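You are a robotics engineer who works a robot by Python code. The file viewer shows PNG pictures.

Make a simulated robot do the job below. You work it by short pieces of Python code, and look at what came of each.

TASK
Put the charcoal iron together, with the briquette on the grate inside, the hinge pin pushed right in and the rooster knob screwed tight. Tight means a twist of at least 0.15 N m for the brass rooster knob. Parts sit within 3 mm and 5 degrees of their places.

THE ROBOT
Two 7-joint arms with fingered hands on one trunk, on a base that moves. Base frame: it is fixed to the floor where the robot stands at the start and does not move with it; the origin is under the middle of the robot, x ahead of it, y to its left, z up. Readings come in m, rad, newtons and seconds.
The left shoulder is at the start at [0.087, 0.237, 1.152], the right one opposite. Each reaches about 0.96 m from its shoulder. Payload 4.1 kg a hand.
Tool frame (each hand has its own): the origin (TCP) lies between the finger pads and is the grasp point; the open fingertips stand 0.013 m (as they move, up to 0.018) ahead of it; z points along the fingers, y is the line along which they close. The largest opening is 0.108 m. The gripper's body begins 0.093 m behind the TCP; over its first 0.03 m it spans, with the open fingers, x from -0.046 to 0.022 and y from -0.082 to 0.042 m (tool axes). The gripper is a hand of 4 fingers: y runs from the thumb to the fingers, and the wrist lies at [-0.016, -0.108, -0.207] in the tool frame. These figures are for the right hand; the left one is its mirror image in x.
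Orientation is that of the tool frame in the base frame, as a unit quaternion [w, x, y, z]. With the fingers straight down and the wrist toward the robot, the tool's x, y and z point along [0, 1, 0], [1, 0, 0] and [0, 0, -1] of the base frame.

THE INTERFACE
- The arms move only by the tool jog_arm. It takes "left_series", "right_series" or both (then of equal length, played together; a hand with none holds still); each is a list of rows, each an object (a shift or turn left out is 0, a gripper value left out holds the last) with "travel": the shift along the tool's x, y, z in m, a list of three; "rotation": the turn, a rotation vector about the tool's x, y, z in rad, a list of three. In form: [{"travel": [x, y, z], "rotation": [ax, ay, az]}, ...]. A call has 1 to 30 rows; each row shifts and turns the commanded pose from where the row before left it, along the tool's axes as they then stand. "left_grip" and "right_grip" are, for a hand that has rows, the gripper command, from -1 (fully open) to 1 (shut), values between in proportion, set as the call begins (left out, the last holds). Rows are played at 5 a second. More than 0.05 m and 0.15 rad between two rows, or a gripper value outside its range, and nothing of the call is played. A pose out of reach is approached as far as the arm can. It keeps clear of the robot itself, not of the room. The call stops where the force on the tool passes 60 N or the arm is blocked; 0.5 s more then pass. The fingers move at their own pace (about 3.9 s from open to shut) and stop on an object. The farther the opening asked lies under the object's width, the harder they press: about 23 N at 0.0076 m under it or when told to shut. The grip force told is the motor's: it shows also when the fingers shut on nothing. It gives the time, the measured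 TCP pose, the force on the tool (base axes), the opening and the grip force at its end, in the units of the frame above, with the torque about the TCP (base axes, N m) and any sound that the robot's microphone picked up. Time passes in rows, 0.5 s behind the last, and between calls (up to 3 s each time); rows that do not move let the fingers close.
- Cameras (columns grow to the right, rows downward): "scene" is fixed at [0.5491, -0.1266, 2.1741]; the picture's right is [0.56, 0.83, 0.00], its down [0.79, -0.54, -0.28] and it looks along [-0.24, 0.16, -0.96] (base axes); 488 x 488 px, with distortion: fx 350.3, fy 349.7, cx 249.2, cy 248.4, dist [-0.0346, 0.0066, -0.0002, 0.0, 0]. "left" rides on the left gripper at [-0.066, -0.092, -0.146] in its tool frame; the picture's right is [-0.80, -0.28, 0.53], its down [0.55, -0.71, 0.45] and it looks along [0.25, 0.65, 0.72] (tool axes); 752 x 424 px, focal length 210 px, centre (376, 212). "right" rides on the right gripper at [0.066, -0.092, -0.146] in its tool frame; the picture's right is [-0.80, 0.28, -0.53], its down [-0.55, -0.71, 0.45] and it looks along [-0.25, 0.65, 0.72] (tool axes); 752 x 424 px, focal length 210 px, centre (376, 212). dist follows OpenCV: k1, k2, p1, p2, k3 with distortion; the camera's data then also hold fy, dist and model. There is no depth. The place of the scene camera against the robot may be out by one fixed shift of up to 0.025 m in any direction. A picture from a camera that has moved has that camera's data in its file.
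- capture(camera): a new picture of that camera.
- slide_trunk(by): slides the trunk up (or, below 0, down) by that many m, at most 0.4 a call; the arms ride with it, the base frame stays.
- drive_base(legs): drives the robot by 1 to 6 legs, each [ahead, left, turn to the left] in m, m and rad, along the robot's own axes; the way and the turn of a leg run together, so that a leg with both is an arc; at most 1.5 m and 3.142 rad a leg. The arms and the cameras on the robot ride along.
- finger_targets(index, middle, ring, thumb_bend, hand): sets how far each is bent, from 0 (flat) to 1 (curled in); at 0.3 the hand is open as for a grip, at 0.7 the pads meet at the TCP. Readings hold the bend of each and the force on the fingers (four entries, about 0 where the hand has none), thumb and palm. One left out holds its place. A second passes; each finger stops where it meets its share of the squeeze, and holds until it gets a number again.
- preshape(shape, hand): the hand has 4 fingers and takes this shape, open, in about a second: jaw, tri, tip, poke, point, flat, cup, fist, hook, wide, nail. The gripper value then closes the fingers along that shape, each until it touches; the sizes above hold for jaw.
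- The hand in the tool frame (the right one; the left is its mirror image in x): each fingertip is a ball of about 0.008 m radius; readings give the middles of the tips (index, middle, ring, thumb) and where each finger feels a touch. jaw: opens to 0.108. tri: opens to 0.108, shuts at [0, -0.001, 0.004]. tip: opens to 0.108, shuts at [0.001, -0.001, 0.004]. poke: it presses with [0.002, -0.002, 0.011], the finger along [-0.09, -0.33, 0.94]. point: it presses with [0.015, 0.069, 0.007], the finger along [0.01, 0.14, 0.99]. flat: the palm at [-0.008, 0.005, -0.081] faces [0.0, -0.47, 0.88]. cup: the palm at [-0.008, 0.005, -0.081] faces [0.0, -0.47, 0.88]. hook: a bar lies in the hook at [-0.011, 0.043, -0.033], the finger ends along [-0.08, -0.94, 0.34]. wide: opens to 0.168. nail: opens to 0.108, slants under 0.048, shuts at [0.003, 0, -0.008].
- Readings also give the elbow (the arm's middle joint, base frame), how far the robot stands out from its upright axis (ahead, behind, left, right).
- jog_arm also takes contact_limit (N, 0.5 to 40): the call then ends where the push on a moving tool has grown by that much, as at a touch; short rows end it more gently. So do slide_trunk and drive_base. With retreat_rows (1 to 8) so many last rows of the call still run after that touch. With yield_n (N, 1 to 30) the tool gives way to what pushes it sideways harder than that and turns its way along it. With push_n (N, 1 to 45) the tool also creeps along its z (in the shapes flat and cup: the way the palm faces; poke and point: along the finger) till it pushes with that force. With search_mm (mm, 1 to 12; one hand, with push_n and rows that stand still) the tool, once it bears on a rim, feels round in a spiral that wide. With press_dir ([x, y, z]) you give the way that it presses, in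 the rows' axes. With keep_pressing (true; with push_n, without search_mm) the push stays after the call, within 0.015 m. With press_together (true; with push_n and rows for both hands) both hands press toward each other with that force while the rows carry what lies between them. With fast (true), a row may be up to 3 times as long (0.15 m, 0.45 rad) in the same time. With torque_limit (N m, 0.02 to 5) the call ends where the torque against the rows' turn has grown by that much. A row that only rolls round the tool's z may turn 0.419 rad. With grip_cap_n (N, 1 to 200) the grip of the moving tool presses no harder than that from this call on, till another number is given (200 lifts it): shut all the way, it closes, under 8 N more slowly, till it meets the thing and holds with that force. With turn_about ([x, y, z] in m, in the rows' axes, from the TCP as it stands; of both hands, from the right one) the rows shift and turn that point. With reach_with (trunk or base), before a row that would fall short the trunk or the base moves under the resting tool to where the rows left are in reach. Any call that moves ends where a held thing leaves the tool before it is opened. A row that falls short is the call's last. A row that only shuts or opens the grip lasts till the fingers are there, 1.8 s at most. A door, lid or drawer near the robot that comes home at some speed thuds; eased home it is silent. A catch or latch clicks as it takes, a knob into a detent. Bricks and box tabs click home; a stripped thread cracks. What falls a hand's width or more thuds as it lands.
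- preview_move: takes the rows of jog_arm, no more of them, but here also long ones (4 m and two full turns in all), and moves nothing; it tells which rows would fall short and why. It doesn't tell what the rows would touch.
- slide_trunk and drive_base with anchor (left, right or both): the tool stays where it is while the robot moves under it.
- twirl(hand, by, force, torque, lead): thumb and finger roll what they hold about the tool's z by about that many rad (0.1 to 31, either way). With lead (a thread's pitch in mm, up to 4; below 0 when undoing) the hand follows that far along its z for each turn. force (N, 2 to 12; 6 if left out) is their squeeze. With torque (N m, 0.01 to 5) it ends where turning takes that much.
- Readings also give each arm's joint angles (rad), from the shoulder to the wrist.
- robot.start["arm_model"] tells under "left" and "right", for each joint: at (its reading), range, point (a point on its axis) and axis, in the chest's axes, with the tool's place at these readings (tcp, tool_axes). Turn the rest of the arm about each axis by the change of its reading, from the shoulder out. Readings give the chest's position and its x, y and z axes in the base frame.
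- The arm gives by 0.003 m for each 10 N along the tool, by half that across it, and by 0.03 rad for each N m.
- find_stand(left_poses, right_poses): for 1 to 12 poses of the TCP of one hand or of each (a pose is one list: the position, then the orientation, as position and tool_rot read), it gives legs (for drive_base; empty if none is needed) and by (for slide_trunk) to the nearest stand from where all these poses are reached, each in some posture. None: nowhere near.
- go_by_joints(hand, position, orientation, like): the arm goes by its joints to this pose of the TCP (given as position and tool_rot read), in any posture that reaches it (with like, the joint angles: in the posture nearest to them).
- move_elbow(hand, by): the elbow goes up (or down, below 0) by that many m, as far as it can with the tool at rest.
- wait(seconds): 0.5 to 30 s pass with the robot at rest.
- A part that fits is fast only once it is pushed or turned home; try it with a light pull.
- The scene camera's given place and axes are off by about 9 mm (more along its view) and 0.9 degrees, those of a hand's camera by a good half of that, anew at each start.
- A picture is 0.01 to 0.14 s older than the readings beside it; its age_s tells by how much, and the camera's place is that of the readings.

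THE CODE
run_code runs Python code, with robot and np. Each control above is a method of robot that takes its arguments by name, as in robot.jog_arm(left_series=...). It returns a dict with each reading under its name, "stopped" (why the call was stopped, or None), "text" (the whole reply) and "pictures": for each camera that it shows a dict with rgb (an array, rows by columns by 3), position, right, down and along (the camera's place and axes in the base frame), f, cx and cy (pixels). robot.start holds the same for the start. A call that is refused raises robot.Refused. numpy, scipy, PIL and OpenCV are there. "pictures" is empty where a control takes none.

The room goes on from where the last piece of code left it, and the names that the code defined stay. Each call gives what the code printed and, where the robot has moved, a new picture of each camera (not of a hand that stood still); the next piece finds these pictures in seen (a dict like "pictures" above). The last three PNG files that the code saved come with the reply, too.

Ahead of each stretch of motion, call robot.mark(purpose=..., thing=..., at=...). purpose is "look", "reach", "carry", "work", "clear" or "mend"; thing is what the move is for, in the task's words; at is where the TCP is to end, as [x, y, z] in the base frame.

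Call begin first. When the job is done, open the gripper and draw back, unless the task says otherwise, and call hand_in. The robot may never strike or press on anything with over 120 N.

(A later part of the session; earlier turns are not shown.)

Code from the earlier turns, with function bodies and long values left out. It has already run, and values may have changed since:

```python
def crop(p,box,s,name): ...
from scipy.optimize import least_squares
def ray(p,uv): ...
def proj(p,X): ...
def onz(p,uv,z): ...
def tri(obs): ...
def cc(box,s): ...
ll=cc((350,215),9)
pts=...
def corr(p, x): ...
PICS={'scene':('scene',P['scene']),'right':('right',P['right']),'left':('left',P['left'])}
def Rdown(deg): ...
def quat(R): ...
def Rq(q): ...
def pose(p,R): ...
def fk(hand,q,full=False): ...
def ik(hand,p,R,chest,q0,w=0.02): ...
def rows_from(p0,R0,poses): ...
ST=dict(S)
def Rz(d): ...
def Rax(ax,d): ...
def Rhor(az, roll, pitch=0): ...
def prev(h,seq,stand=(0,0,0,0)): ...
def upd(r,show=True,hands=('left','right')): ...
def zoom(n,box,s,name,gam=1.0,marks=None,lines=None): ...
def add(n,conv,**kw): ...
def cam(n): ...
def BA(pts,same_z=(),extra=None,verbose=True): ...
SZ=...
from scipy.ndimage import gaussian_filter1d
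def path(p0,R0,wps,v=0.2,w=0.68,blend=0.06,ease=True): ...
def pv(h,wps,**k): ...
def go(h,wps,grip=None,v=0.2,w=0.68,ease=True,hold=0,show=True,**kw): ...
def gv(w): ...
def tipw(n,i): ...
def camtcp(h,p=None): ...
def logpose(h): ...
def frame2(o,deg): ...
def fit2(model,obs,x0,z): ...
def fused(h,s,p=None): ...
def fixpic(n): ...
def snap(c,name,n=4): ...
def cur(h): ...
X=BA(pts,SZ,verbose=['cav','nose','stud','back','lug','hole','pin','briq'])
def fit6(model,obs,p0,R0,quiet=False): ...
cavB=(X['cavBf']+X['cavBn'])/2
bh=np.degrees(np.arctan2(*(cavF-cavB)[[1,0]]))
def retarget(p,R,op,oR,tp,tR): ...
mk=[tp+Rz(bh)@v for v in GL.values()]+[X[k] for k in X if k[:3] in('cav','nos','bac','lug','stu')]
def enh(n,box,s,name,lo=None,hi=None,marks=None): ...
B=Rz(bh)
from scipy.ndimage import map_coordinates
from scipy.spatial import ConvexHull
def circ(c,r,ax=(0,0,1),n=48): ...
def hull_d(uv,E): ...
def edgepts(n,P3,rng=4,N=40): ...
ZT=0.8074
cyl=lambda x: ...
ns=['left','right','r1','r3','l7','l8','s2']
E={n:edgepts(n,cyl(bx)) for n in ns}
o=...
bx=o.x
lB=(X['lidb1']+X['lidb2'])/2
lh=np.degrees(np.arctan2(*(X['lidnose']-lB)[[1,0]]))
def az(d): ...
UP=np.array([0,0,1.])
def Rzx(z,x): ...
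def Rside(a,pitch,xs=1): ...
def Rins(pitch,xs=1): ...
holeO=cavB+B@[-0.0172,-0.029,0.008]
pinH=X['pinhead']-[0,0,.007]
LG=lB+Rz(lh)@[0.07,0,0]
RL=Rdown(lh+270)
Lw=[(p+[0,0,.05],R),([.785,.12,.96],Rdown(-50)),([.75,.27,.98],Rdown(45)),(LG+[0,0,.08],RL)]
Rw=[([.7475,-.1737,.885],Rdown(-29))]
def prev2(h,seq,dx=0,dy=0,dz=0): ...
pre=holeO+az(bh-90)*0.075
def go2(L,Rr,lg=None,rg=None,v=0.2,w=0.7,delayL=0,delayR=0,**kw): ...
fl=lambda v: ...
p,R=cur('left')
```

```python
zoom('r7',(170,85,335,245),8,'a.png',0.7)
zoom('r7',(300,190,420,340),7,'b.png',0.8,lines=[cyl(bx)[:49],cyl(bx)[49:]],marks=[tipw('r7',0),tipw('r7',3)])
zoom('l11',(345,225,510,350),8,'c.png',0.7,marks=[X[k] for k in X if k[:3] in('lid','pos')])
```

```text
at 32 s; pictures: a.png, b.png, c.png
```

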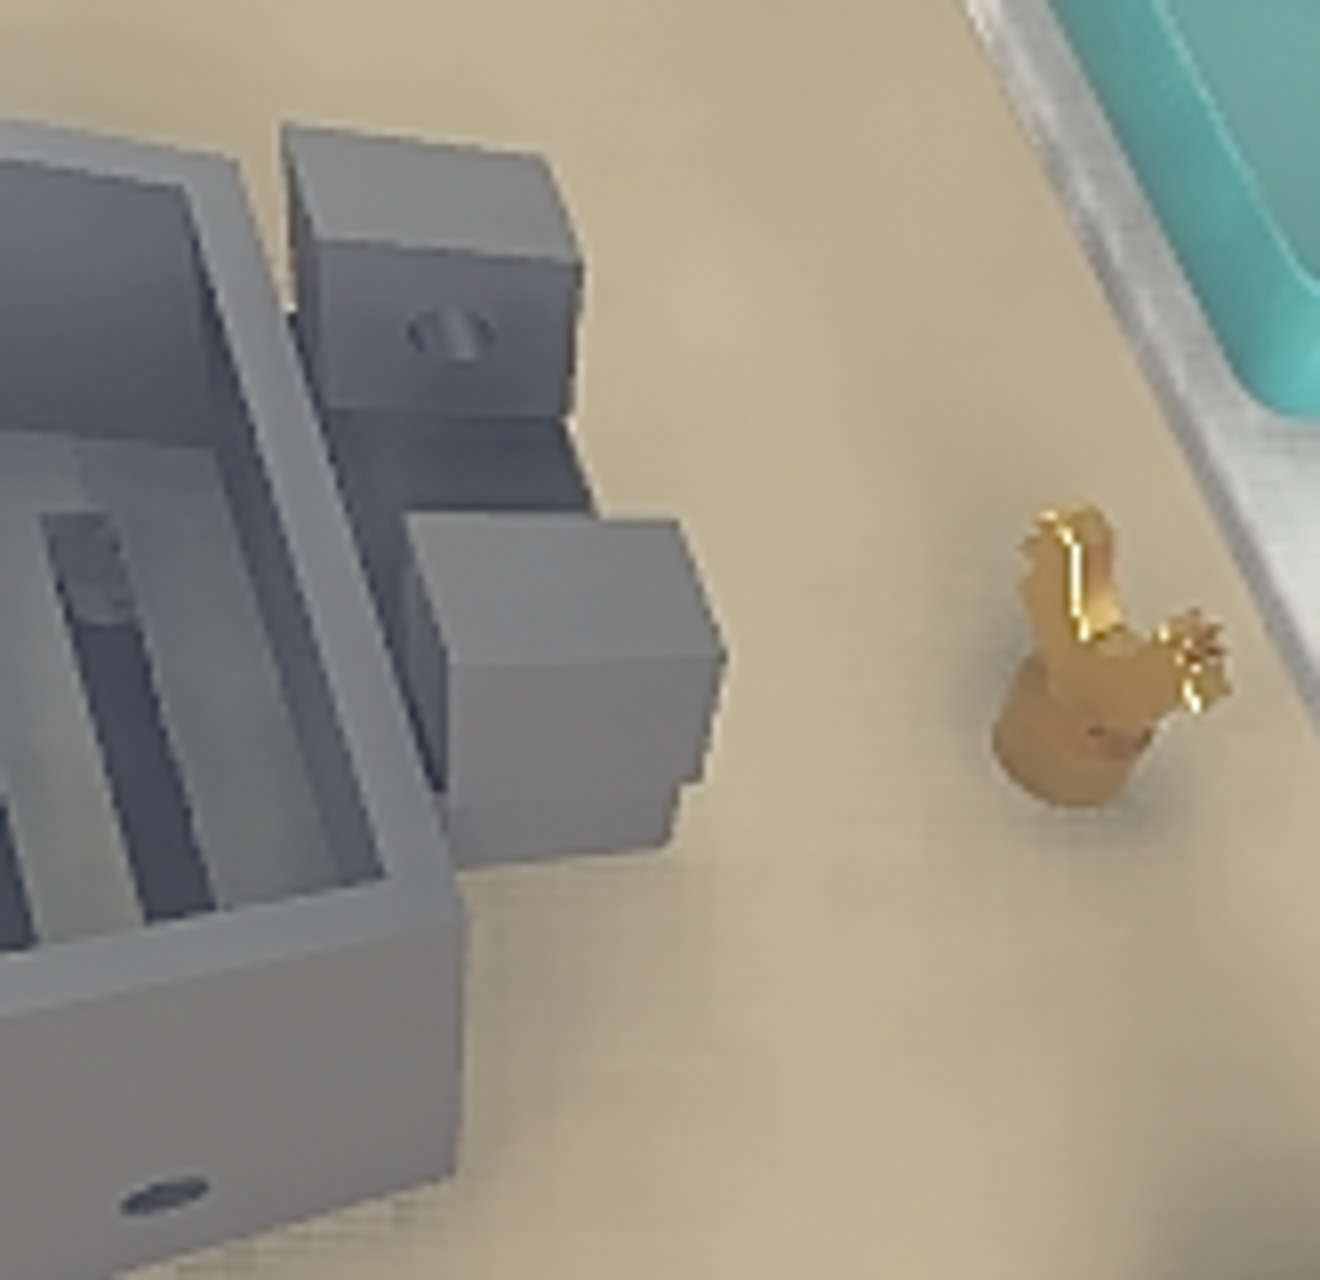

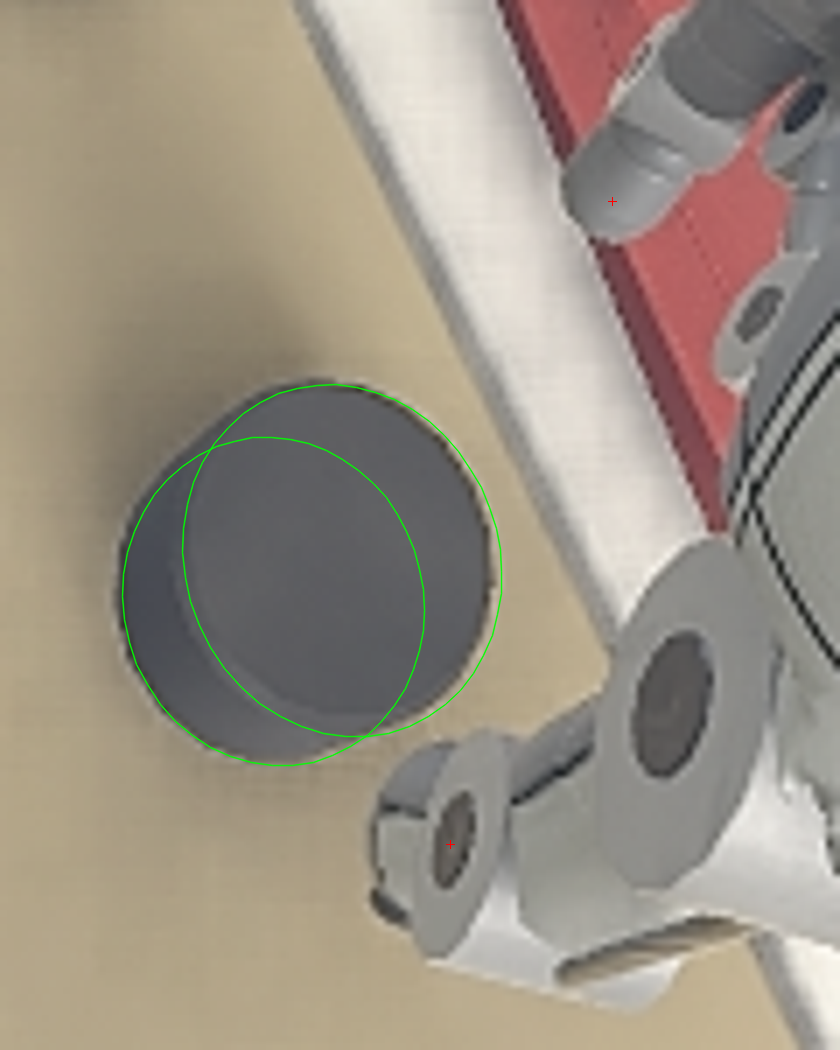

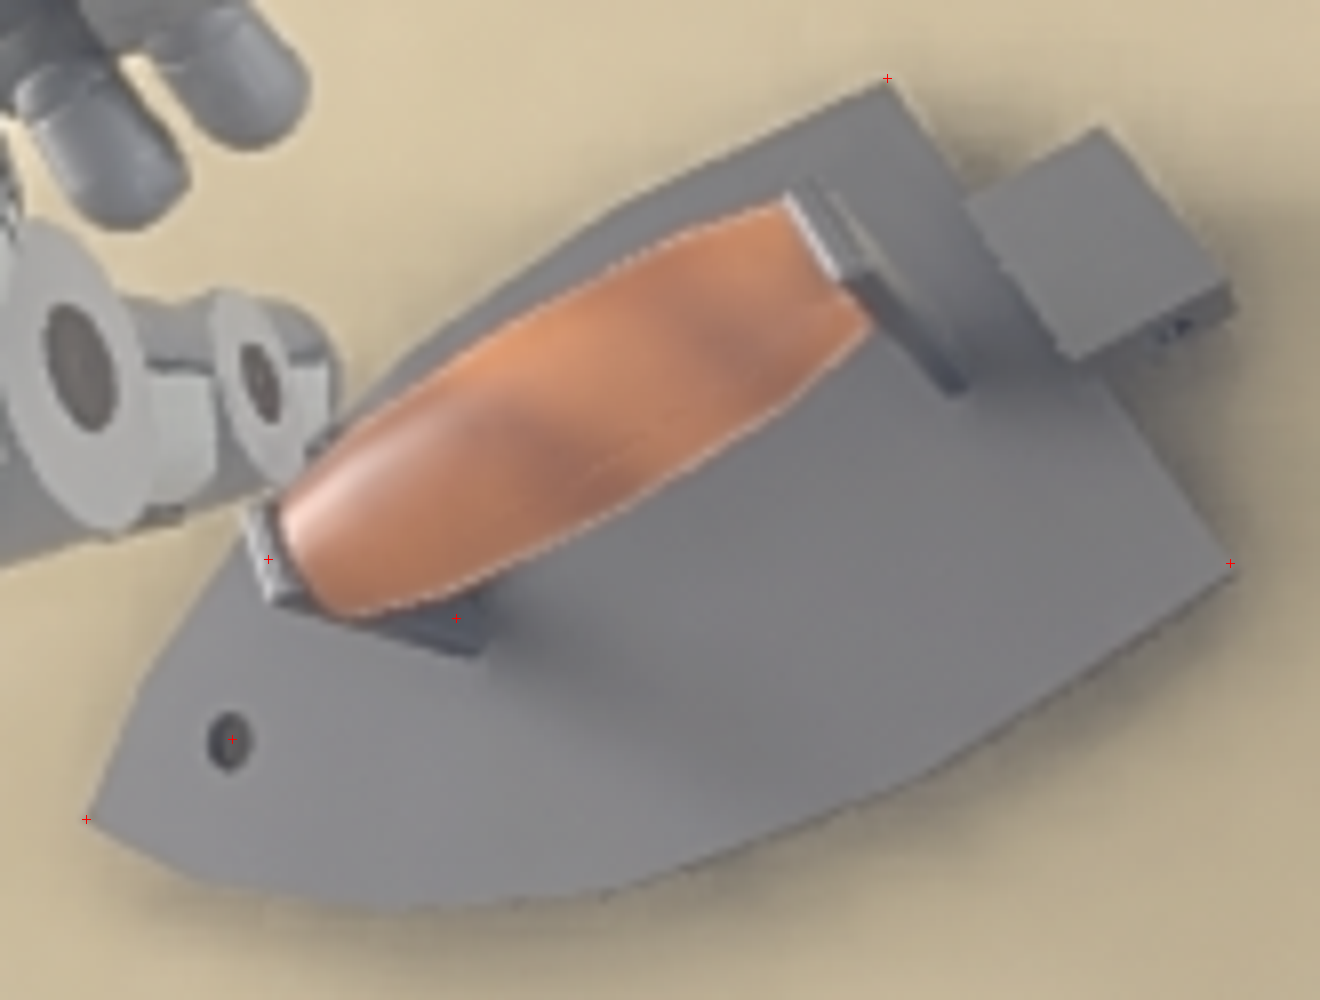

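```python
a_=cc((170,85),8); c_=cc((345,225),8)
add('r7',a_,lugF_of=(281,121),lugF_ob=(543,156),lugF_ib=(584,264),lugF_if=(316,237),lugN_if=(405,511),lugN_ib=(678,521),lugN_ob=(729,655),lugN_of=(452,663),holeFi=(451,335),backf=(237,159),cavBf=(184,188),cavBn=(385,877),backn=(468,916),backbotn=(458,1171))
add('l11',c_,lidnose=(86,822),lidhole=(230,742),lidb2=(888,77),lidb1=(1231,566),postFt=(266,556),postBt=(824,232),lidlug1=(1228,278),lidlug2=(1101,125),lidlug3=(964,203),lidlug4=(1073,361))
add('left',ll,lidlug2=(117,322),lidlug3=(182,350),postBt=(142,222))
for k in ('gr1','gr2','gr3','gr4'): pass
SZ+=[['lidlug1','lidlug2','lidlug3','lidlug4'],['postFt','postBt']]
X=BA(pts,SZ,verbose=['lid','post','pin'])
cavB=(X['cavBf']+X['cavBn'])/2; cavF=(X['cavFf']+X['cavFn'])/2
bh=np.degrees(np.arctan2(*(X['nosetop']-cavB)[[1,0]])); B=Rz(bh); print(cavB,bh)
for k in X:
    if k[:3] in('cav','nos','bac','lug','stu','hol'): print(k,B.T@(X[k]-cavB))
lB=(X['lidb1']+X['lidb2'])/2; lh=np.degrees(np.arctan2(*(X['lidnose']-lB)[[1,0]])); print(lB,lh)
for k in X:
    if k[:3] in('lid','pos'): print(k,Rz(lh).T@(X[k]-lB))
print('lug4',Rz(lh).T@(onz(cam('l11'),c_(1073,361),X['lidlug1'][2])-lB))
ZT=X['nosebot'][2]
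ns=['left','right','r1','r3','l7','l8','s2','r7','r7']; E={n:edgepts(n,cyl(bx)) for n in ns}
o=least_squares(lambda x:np.concatenate([hull_d(proj(cam(n),cyl(x)),E[n]) for n in ns]),bx,x_scale=.001,loss='soft_l1',f_scale=.5); bx=o.x; print(bx,o.fun.std(),ZT)
Rb=Rdown(-29); G=np.array([bx[0],bx[1],ZT+0.0165+0.0035])+Rb@[0.0015,0,0]
robot.mark(purpose='reach',thing='briquette',at=fl(G))
go('right',[(G,Rb)],v=0.12); snap('right','r8')
zoom('r8',(300,190,420,340),7,'b.png',0.8,lines=[cyl(bx)[:49],cyl(bx)[49:]],marks=[tipw('r8',0),tipw('r8',3)])
```

```text
scene [ 0.0052 -0.0058 -0.0023  0.0029 -0.0112  0.0043] sd [0.0073 0.0079 0.0046 0.0058 0.0052 0.0032]
right [0.0002 0.0027 0.0084 0.0047 0.0007 0.0079] sd [0.0016 0.0014 0.0019 0.0024 0.0023 0.0021]
left [-0.0008 -0.0033 -0.0062  0.0002  0.0079  0.0023] sd [0.0014 0.0013 0.0018 0.0019 0.0019 0.0019]
   l1 [0.0003 0.0001 0.0003 0.0001 0.0009 0.0004]
   l11 [ 0.0001  0.     -0.0001  0.0002  0.0001 -0.0005]
   l2 [ 0.     -0.0002 -0.0002  0.0004  0.0008  0.0011]
   l4 [ 0.0003 -0.     -0.     -0.0001  0.0007  0.0002]
   l5 [-0.0004 -0.0003 -0.0002  0.0007 -0.0008 -0.0002]
   l7 [-0.0002  0.     -0.0001 -0.0009  0.      0.0001]
   left [-0.0001  0.0002  0.0002 -0.0003 -0.0008 -0.001 ]
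   r1 [-0.     -0.0002 -0.0001  0.0002  0.0008  0.0004]
   r3 [-0.0007 -0.0004  0.0004  0.001  -0.0004 -0.0002]
   r7 [ 0.0002 -0.     -0.0001  0.0003 -0.0003  0.0006]
   right [ 0.0005  0.0008  0.     -0.001  -0.      0.0001]
   scene [ 0. -0. -0.  0. -0.  0.]
pinhead [0.6411 0.0547 0.8812] sd [0.6 0.6 2.5] 5 {}
lidnose [0.6228 0.2574 0.8182] sd [0.5 0.5 2.7] 5 {}
lidhole [0.6464 0.283  0.8184] sd [0.5 0.5 2.7] 5 {}
lidb1 [0.7916 0.3731 0.8183] sd [0.7 0.7 2.7] 4 {}
lidb2 [0.7248 0.4351 0.8184] sd [0.7 0.8 2.7] 3 {}
postFt [0.6808 0.3198 0.8842] sd [0.5 0.5 2.6] 4 {}
postFb [0.6806 0.3194 0.8184] sd [0.6 0.6 2.7] 3 {}
lidlug1 [0.7846 0.4113 0.8309] sd [0.7 0.8 2.8] 2 {}
postBt [0.7453 0.3901 0.8843] sd [0.6 0.7 2.6] 2 {}
lidlug2 [0.7632 0.4305 0.831 ] sd [0.7 0.9 2.8] 2 {}
lidlug3 [0.7464 0.4133 0.8309] sd [0.7 0.9 2.8] 2 {'left': [0.9, -0.6]}
[ 0.8302 -0.0447  0.8662] 110.92073100397087
studtop [0.1599 0.0003 0.016 ]
studbase [ 0.1598 -0.0005 -0.0003]
nosebot [ 0.1941 -0.0001 -0.0594]
nosetop [ 0.1942 -0.      0.0001]
cavFn [0.1371 0.0308 0.0001]
cavFf [ 0.1371 -0.0311 -0.0001]
backn [-0.0047  0.0457  0.    ]
backf [-0.0051 -0.0455 -0.    ]
cavBf [-0.0001 -0.0407  0.    ]
cavBn [ 0.0001  0.0407 -0.    ]
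backbotn [-0.0048  0.0455 -0.0593]
cavFfb [ 0.1372 -0.0298 -0.0501]
lugN_of [-0.0063  0.0322  0.019 ]
lugN_ob [-0.0278  0.0322  0.0189]
lugN_ib [-0.0276  0.0168  0.019 ]
lugF_ob [-0.0276 -0.0293  0.019 ]
lugF_of [-0.0067 -0.0292  0.019 ]
lugF_ib [-0.0279 -0.0156  0.0187]
lugF_if [-0.0066 -0.0152  0.0189]
holeFi [-0.0168 -0.0153  0.0083]
lugN_if [-0.0063  0.0171  0.0192]
[0.7582 0.4041 0.8184] -132.7277011813667
lidnose [ 0.1997 -0.     -0.0001]
lidhole [0.1648 0.0001 0.0001]
lidb1 [ 0.0001  0.0456 -0.    ]
lidb2 [-0.0001 -0.0456  0.    ]
postFt [0.1145 0.0003 0.0658]
postFb [0.1148 0.0005 0.    ]
lidlug1 [-0.0232  0.0145  0.0125]
postBt [0.0191 0.     0.066 ]
lidlug2 [-0.0227 -0.0143  0.0126]
lidlug3 [ 0.0013 -0.0149  0.0125]
lug4 [0.0018 0.0146 0.0125]
[ 0.7483 -0.174   0.0255  0.0252] 0.32505608011549747 0.8068878414068296
t 33.6 stopped: None
  right [0.7486, -0.1728, 0.8255] [-0.002, 0.862, 0.507, 0.001] F [-0.2, 0.8, 0.4] T [0.0, -0.01, -0.01] w 0.0715 g 0.0 [0.0, 0.1, 0.0, 0.0, 0.1, 0.1]
   right joints allow a turn about the tool's z of : [4.887, -1.222]
at 34 s; pictures: scene, right, b.png
```

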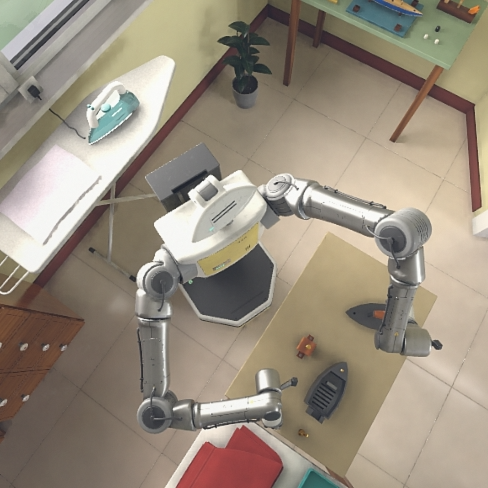

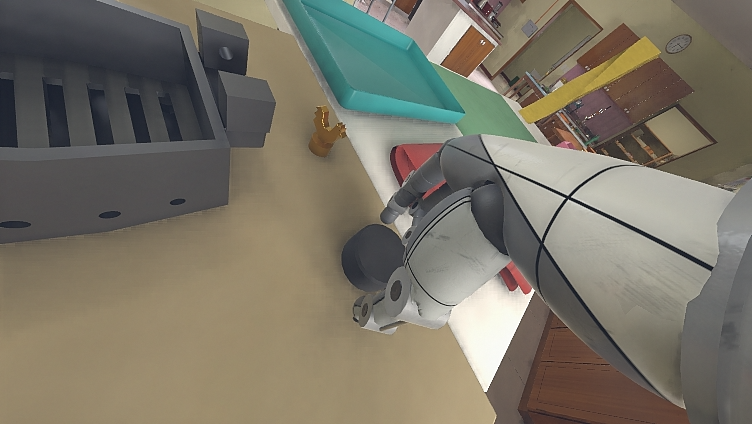

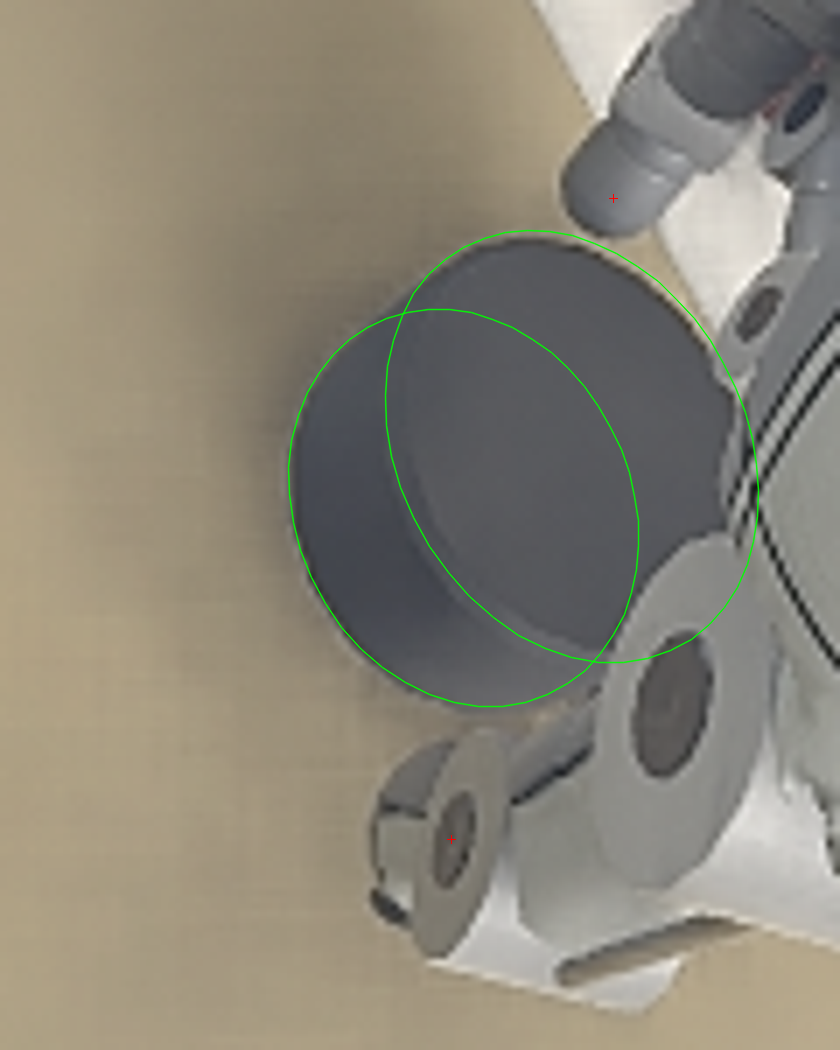

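```python
upd(robot.jog_arm(right_series=[{}],right_grip=1,grip_cap_n=8),hands=('right',))
print(ST['right_fingertips'])
p,R=cur('right'); bt=R.T@(np.array([bx[0],bx[1],ZT])-p); print('briq bottom in tool',bt)
BT=cavB+B@[0.0485,0,-0.038]; G2=BT-Rb@bt; print(G2)
wp=[(p+[0.002,0.004,.05],Rb),([.775,-.10,.925],Rb),(np.r_[G2[:2]+[-.006,-.018],.928],Rb),(np.r_[G2[:2],.895],Rb)]
if 0.043<ST['right_grip_width']<0.055 and pv('right',wp+[(G2,Rb)]):
    robot.mark(purpose='carry',thing='briquette',at=fl(G2))
    go('right',wp,v=0.16); snap('right','r9'); logpose('right'); print(ST['right_fingertips'])
    p,R=cur('right'); b0=p+R@bt
    zoom('r9',(240,150,450,370),6,'a.png',0.7,lines=[circ(b0,bx[2]),circ(b0+[0,0,bx[3]],bx[2])],marks=[X[k] for k in X if k[:3] in('cav','nos','bac','lug','stu')])
zoom('r8',(180,0,360,220),6,'b.png',0.7)
```

```text
t 35.7 stopped: None
  right [0.7487, -0.1729, 0.826] [-0.002, 0.862, 0.507, 0.001] F [-0.3, 0.9, -0.1] T [-0.01, 0.0, 0.0] w 0.0422 g 8.7 [7.7, 0.0, 0.0, 0.1, 7.8, 0.0]
   left_mean force : [-0.05, -0.07, -0.03]
   right_mean force : [0.02, 0.02, 0.05]
   right_touch : [[-0.0003, 0.021, 0.0047], None, None, [-0.0049, -0.0275, 0.0033]]
   right joints allow a turn about the tool's z of : [4.887, -1.222]
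[[0.001, 0.0264, 0.005], [-0.0101, -0.0034, -0.0566], [-0.0263, -0.0069, -0.0658], [-0.003, -0.0329, 0.003]]
briq bottom in tool [-0.0018  0.0001  0.0194]
[0.8137 0.0022 0.8477]
at 36 s; pictures: scene, right, b.png
```

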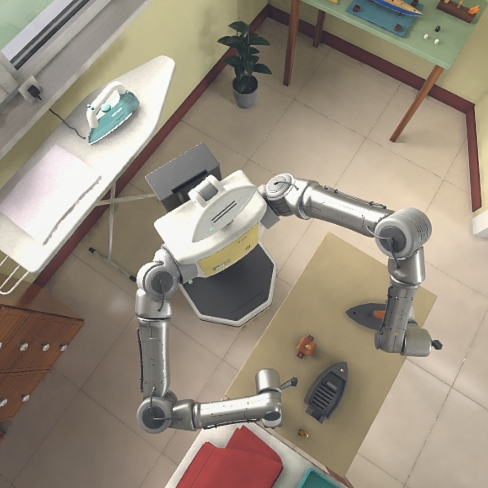

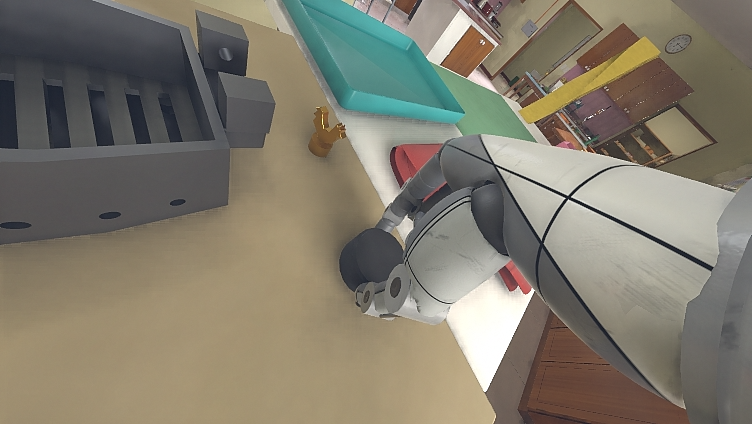

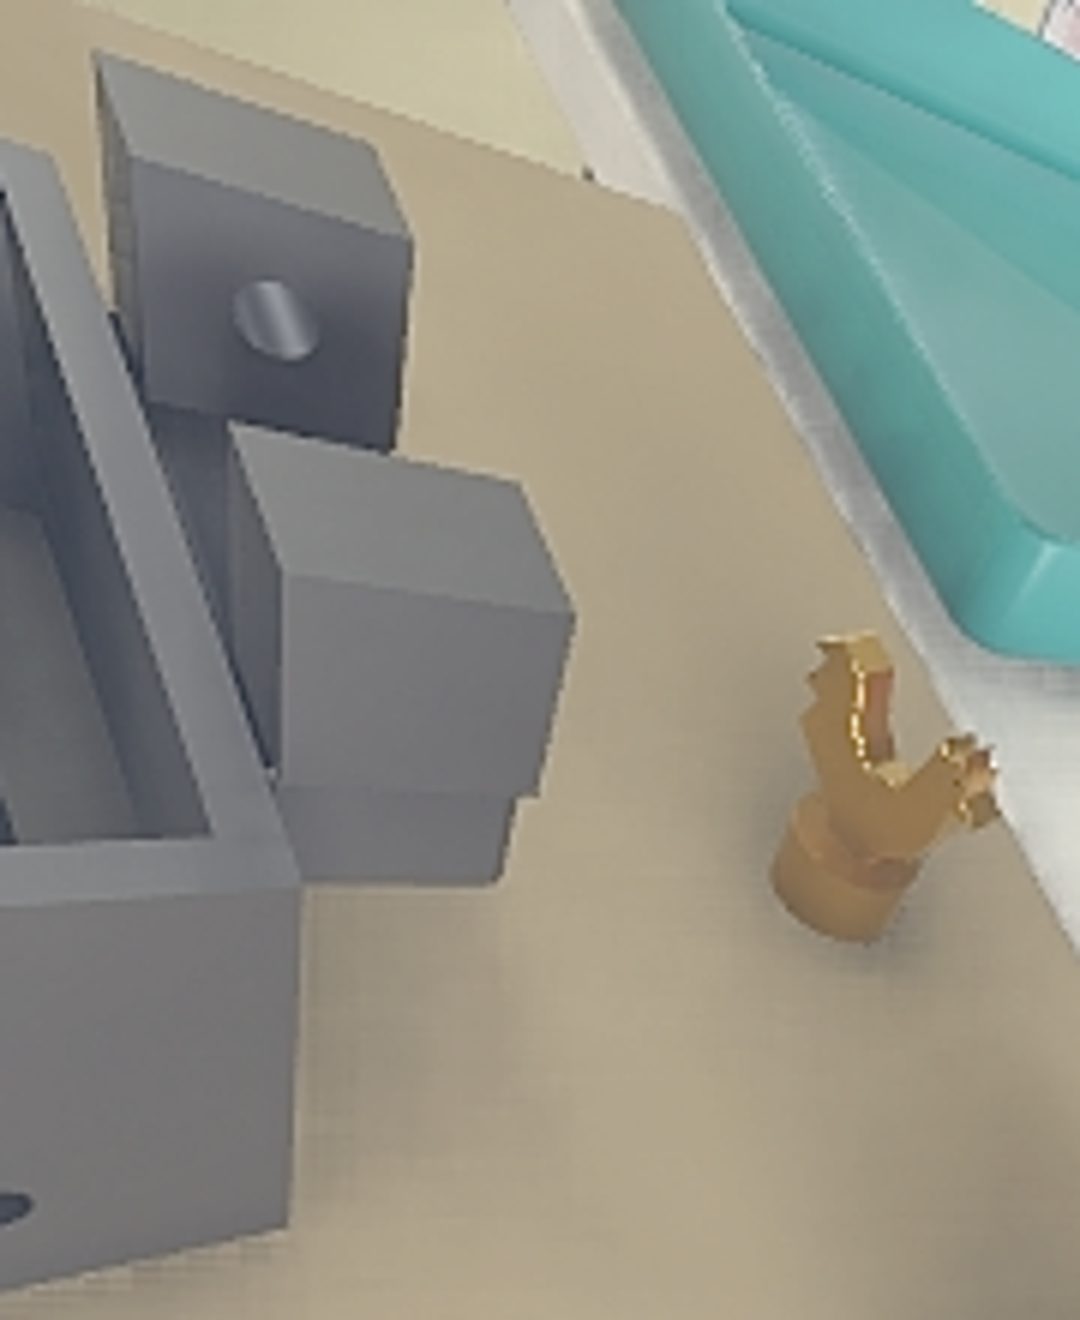

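```python
snap('right','r9')
b1=bx.copy(); b1[:2]+=(R@[0,-.003,0])[:2]
Eb=edgepts('r9',cyl(b1),rng=3,N=80); Eb=Eb[((Eb[:,0]<373)&(Eb[:,1]<284)&~((Eb[:,0]>352)&(Eb[:,1]>260)))|((Eb[:,0]>391)&(Eb[:,0]<401)&(Eb[:,1]<250))]
o=least_squares(lambda x:hull_d(proj(cam('r9'),cyl(np.r_[x,bx[2:]])),Eb),b1[:2],x_scale=.001); b1[:2]=o.x; print(len(Eb),o.fun.std())
p,R=cur('right'); bt=R.T@(np.array([b1[0],b1[1],ZT])-p); print('briq bottom in tool',bt)
G2=BT-Rb@bt
wp=[(p+[0.002,0.004,.05],Rb),([.775,-.10,.925],Rb),(np.r_[G2[:2]+[-.006,-.018],.928],Rb),(np.r_[G2[:2],.895],Rb)]
if abs(bt[0]+.002)<0.005 and pv('right',wp+[(G2,Rb)]):
    robot.mark(purpose='carry',thing='briquette',at=fl(G2))
    go('right',wp,v=0.16); snap('right','r10'); logpose('right'); print(ST['right_fingertips'])
    p,R=cur('right'); b0=p+R@bt
    zoom('r10',(240,150,450,370),6,'a.png',0.7,lines=[circ(b0,bx[2]),circ(b0+[0,0,bx[3]],bx[2])],marks=[X[k] for k in X if k[:3] in('cav','nos','bac','lug','stu')])
```

```text
36 0.23188379234399062
briq bottom in tool [-0.0024 -0.0042  0.0194]
10 rows: every row is in reach
t 38.6 stopped: None
  right [0.8181, 0.0018, 0.8922] [0.004, 0.863, 0.506, -0.002] F [0.4, 0.2, -0.2] T [-0.01, -0.02, 0.02] w 0.0419 g 8.1 [7.3, 0.1, 0.1, 0.0, 7.2, 0.0]
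   right_touch : [[0.0, 0.0211, 0.0049], None, None, [-0.0037, -0.0287, 0.0025]]
   right joints allow a turn about the tool's z of : [1.222, -1.222]
   cam in tool [ 0.0661 -0.0916 -0.1472] fk-tcp [-0.0027  0.0006  0.0045] chest [0.1256 0.0012 1.1436]
[[0.001, 0.0264, 0.005], [-0.0087, -0.0036, -0.0631], [-0.0275, -0.0036, -0.071], [-0.0029, -0.0343, 0.0031]]
at 39 s; pictures: scene, right, a.png
```

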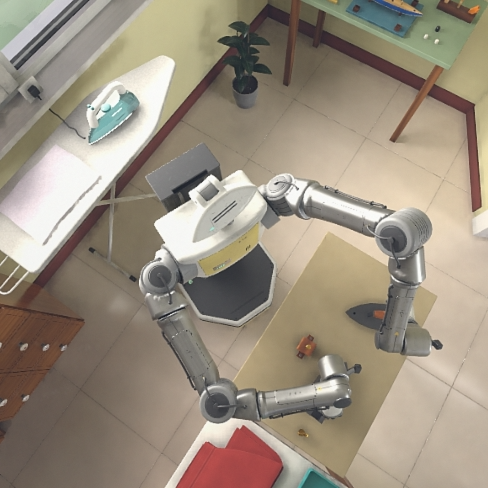

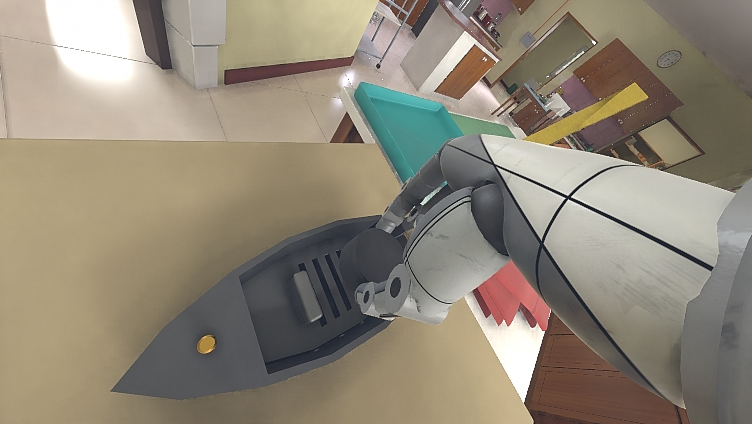

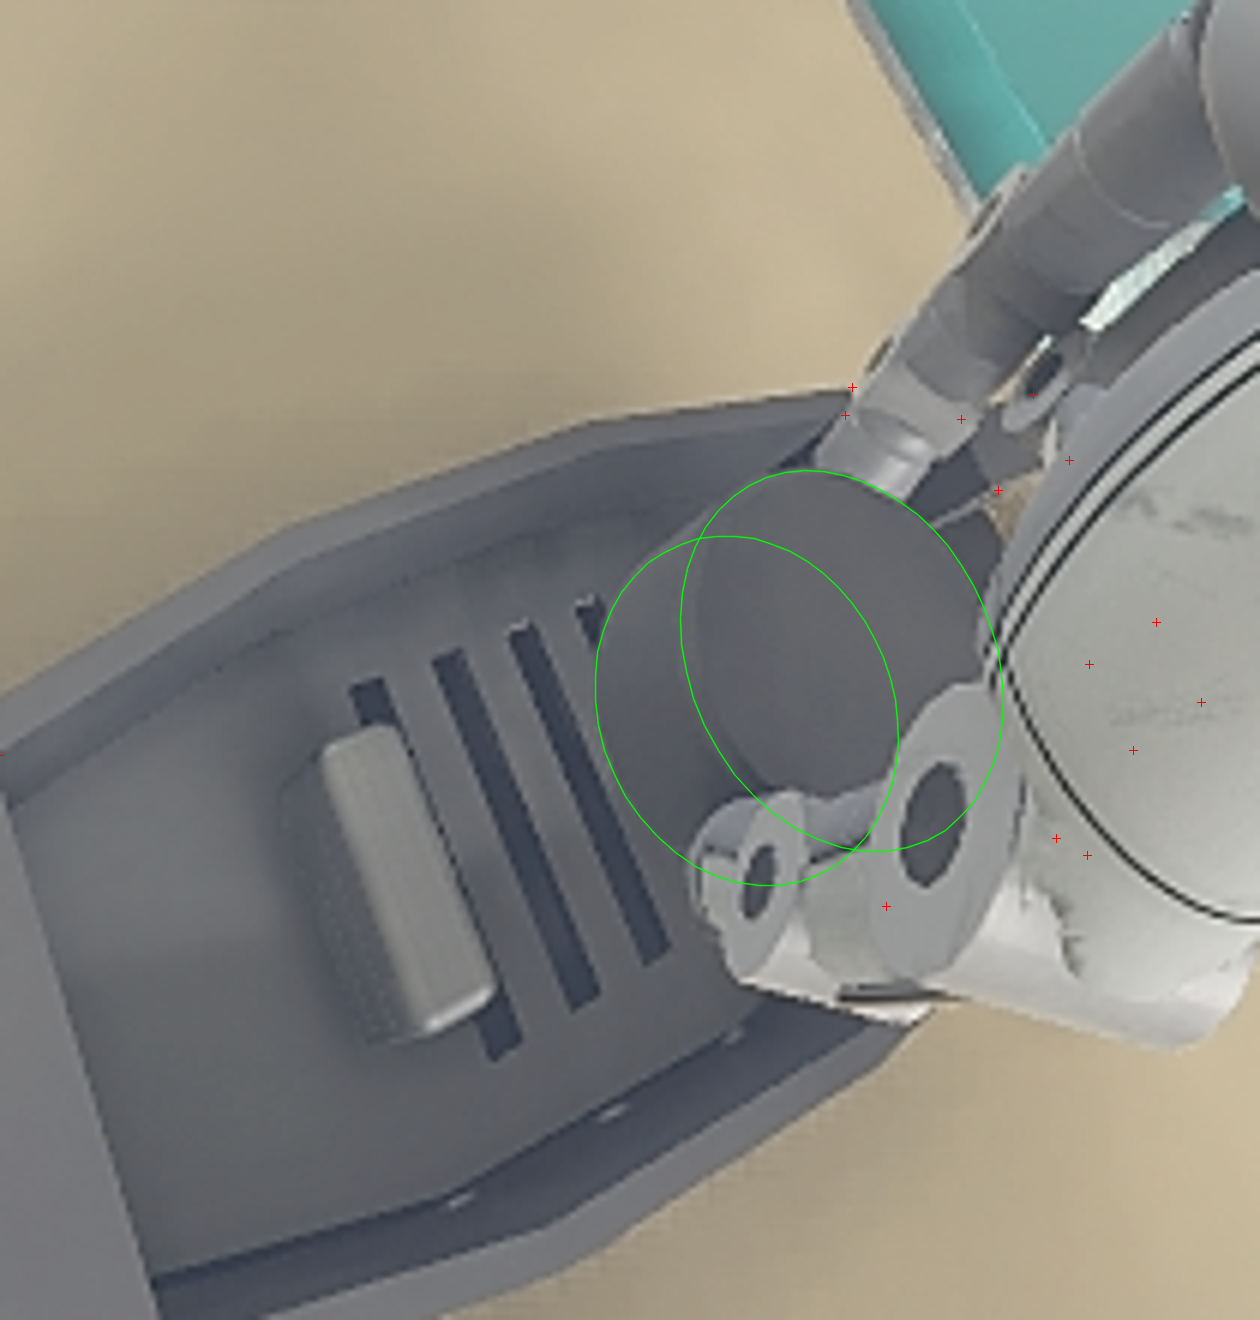

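```python
go('right',[(G2+[0,0,-.003],Rb)],v=0.03,contact_limit=2.5); snap('right','r11'); logpose('right')
zoom('r11',(240,130,450,350),6,'a.png',0.6,lines=[circ(BT,bx[2]),circ(BT+[0,0,bx[3]],bx[2])],marks=[X[k] for k in X if k[:3] in('cav','nos','bac','lug','stu')])
zoom('r10',(100,250,300,410),6,'b.png',0.7,marks=[X[k] for k in X if k[:3] in('cav','nos','bac','lug','stu')])
def vcam(h,p,R):
    n={'left':'l11','right':'r7'}[h]; q=cam(n); p0,R0=PICS[n][1]['tcp'],PICS[n][1]['R']; D=R@R0.T
    return dict(position=np.array(p)+D@(q['position']-p0),right=D@q['right'],down=D@q['down'],along=D@q['along'],f=q['f'],cx=q['cx'],cy=q['cy'])
for p,a in [([.74,-.26,.98],25),([.70,-.22,.96],20),([.68,-.2,.94],15),([.80,-.26,1.0],25)]:
    v=vcam('right',p,Rdown(a)); print(p,a,v['position'],proj(v,[X['nosetop'],X['nosetop']+B@[0,.001,0],X['nosetop']+[0,0,.03],X['lugN_ob']]).round(1).tolist())
```

```text
t 41.5 stopped: stopped in row 11 (right hand): the force on the tool changed by as much as was asked; the commanded pose now lies on the row's line, as far along as the tool got
  right [0.8189, -0.0007, 0.8466] [0.001, 0.862, 0.507, 0.0] F [-1.0, 0.2, 0.1] T [0.02, 0.01, -0.02] w 0.0421 g 8.0 [7.7, 0.0, 0.0, 0.0, 7.8, 0.0]
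   right_touch : [[-0.0006, 0.021, 0.0051], None, None, [-0.0041, -0.0274, 0.0021]]
   right joints allow a turn about the tool's z of : [1.222, -1.222]
   stopped in row 11 (right hand) : the force on the tool changed by as much as was asked; the commanded pose now lies on the row's line, as far along as the tool got
   cam in tool [ 0.0678 -0.0927 -0.1473] fk-tcp [-0.0029  0.0012  0.0057] chest [0.1254 0.0012 1.1436]
[0.74, -0.26, 0.98] 25 [ 0.6336 -0.2411  1.1186] [[166.0, 41.3], [165.3, 41.4], [161.5, 16.8], [294.1, 147.8]]
[0.7, -0.22, 0.96] 20 [ 0.5956 -0.1919  1.0986] [[186.7, 46.9], [186.1, 47.1], [183.8, 22.0], [326.8, 151.2]]
[0.68, -0.2, 0.94] 15 [ 0.5785 -0.1629  1.0786] [[183.4, 38.5], [182.8, 38.7], [180.0, 10.6], [340.9, 144.8]]
[0.8, -0.26, 1.0] 25 [ 0.6936 -0.2411  1.1386] [[107.2, 50.5], [106.3, 50.6], [97.0, 24.1], [250.3, 167.5]]
at 42 s; pictures: scene, right, a.png, b.png
```

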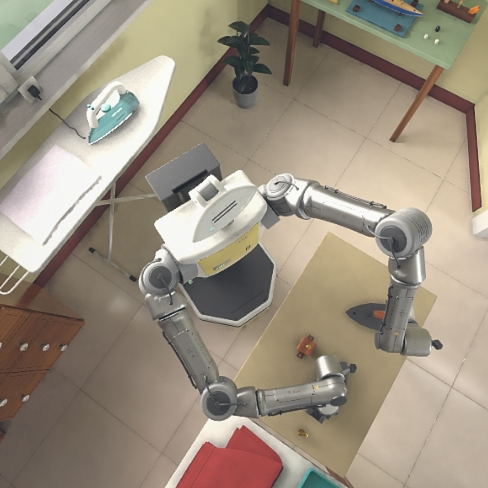

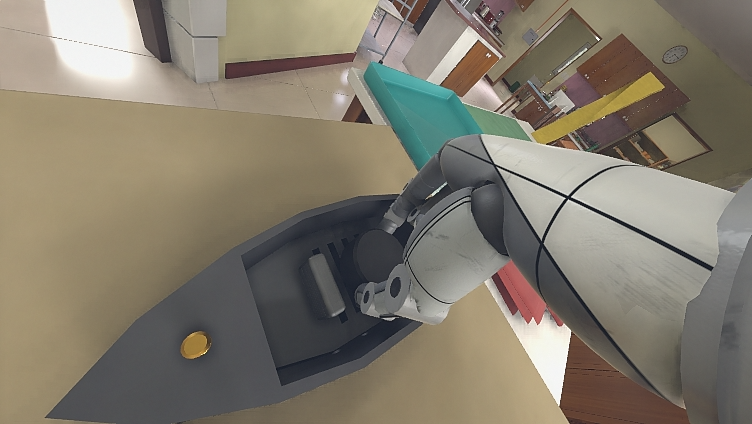

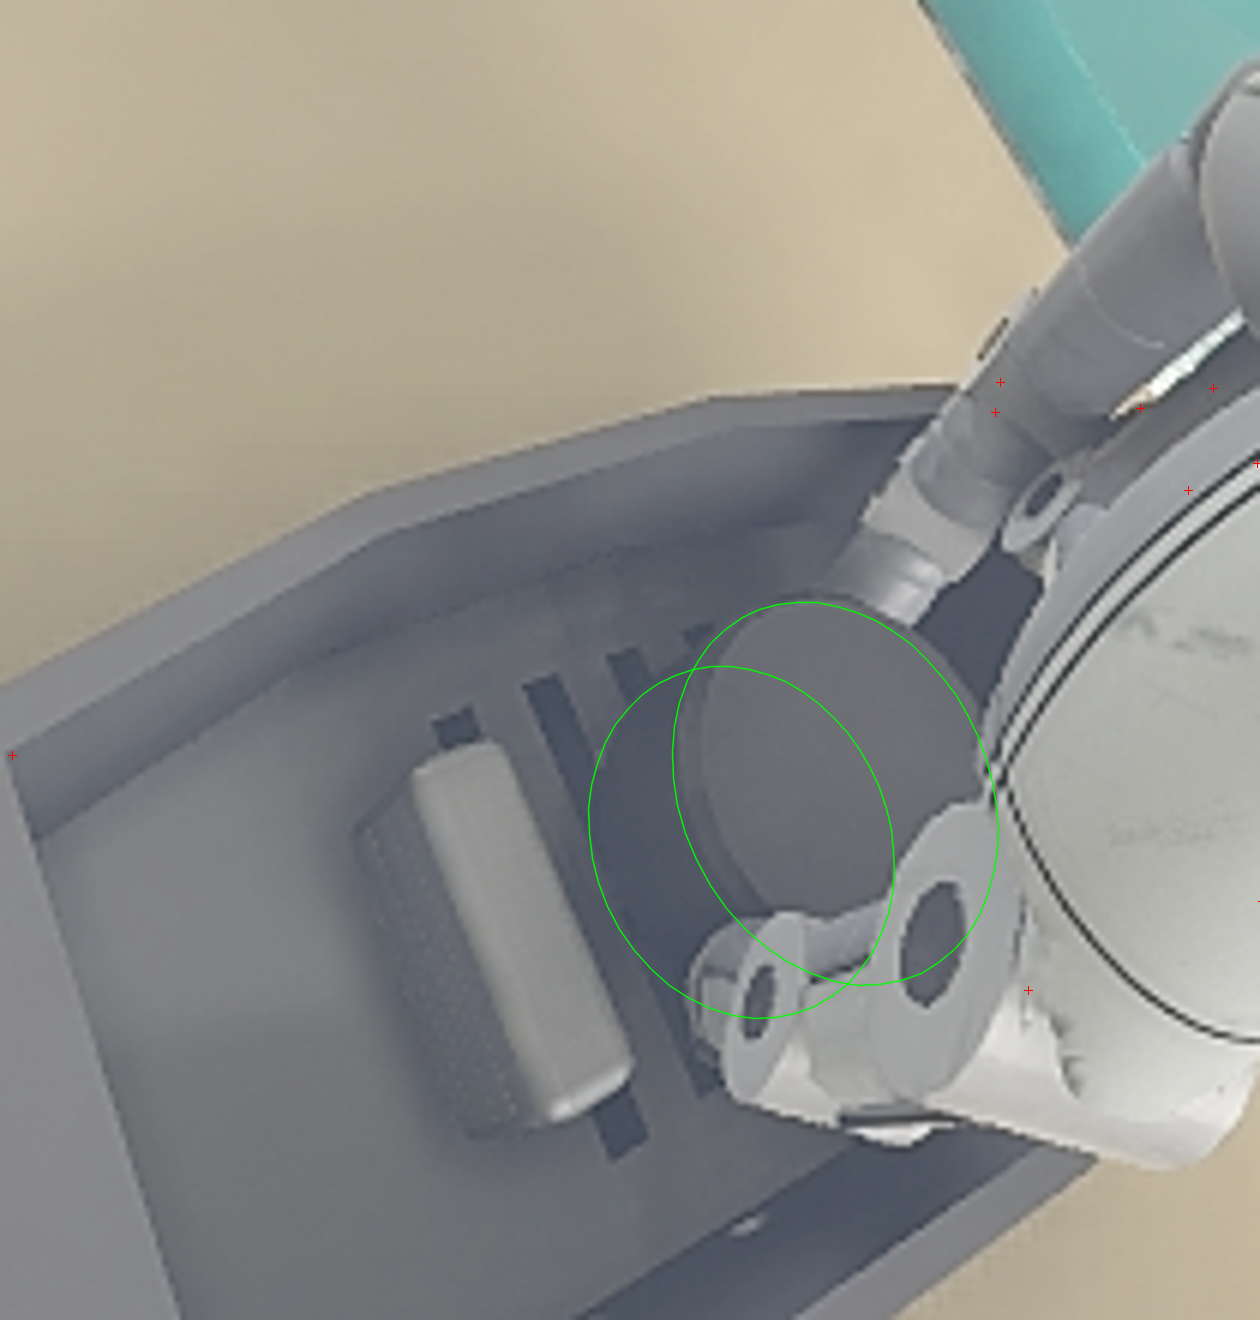

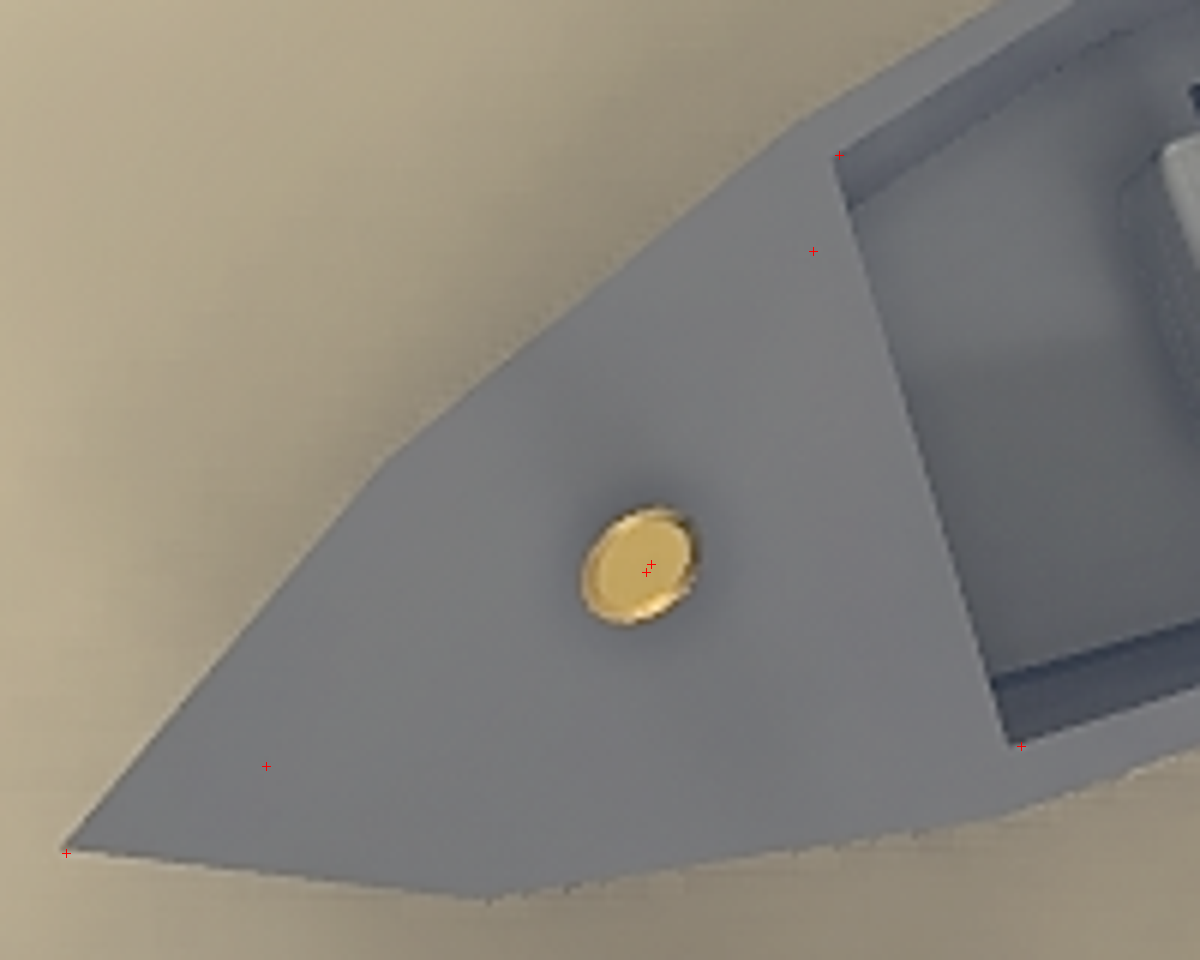

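```python
LR=Rz(lh)
def barrel(x): return np.concatenate([circ(lB+LR@[0.067+t,x[3],x[0]],x[1]-x[2]*(t/.045)**2,LR[:,0],24) for t in np.linspace(-.045,.045,13)])
EE={'l11':[cc((345,225),8)(*u) for u in [(400,395),(500,330),(600,272),(700,228),(470,583),(600,520),(700,460),(790,400)]],
    'left':[ll(*u) for u in [(250,193),(330,200),(420,220),(480,238),(230,318),(320,348),(420,367)]],
    'l1':[cc((365,265),8)(*u) for u in [(300,240),(420,282),(530,330),(260,385),(380,445),(500,492)]]}
o=least_squares(lambda x:np.concatenate([hull_d(proj(cam(n),barrel(x)),np.array(EE[n])) for n in EE]),[.056,.013,.003,0],x_scale=.001); hx=o.x; print('handle',hx,o.fun.std())
p,R=cur('right'); PK=[.80,-.26,.99]
wp=[(p+[0,0,.055],R),([.815,-.09,.965],Rdown(-10)),(PK,Rdown(22))]
if pv('right',wp):
    robot.mark(purpose='clear',thing='briquette',at=PK)
    upd(robot.jog_arm(right_series=[{}],right_grip=gv(0.058)),hands=('right',)); print(ST['right_fingertips'])
    if max(ST['right_finger forces'])<0.6:
        go('right',wp,v=0.17); snap('right','r12'); snap('scene','s5'); logpose('right')
        zoom('s5',(290,350,370,440),12,'a.png',0.6,lines=[circ(BT+[0,0,bx[3]],bx[2])])
        LG=lB+LR@[0.066,0,hx[0]-0.0005]; RL=Rdown(lh+270); print(LG)
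        if pv('left',[(LG,RL)]):
            robot.mark(purpose='reach',thing='lid',at=fl(LG))
            upd(robot.preshape(shape='jaw',hand='left'),hands=('left',))
            go('left',[(LG,RL)],grip=gv(0.05),v=0.1); snap('left','l12'); logpose('left'); print(ST['left_fingertips'])
            zoom('l12',(300,170,540,380),5,'c.png',0.7,marks=[X[k] for k in X if k[:3] in('lid','pos')])
```

```text
handle [ 0.0559  0.015   0.0037 -0.0001] 0.1960900891887785
11 rows: every row is in reach
t 43.0 stopped: None
  right [0.8188, -0.0011, 0.8464] [0.002, 0.862, 0.507, 0.001] F [-0.7, -0.5, -0.1] T [0.03, -0.04, -0.05] w 0.0605 g 0.0 [0.8, 0.0, 0.1, 0.0, 0.1, 0.0]
   left_mean force : [-0.01, -0.13, -0.16]
   right_mean force : [-0.12, -0.07, 0.16]
   right_touch : [[0.007, 0.0492, -0.0115], None, None, None]
   right joints allow a turn about the tool's z of : [1.222, -1.222]
[[0.0, 0.0359, 0.0037], [-0.0103, -0.0044, -0.0519], [-0.0271, -0.0077, -0.0611], [-0.0042, -0.0383, 0.0032]]
at 43 s; pictures: scene, right
```

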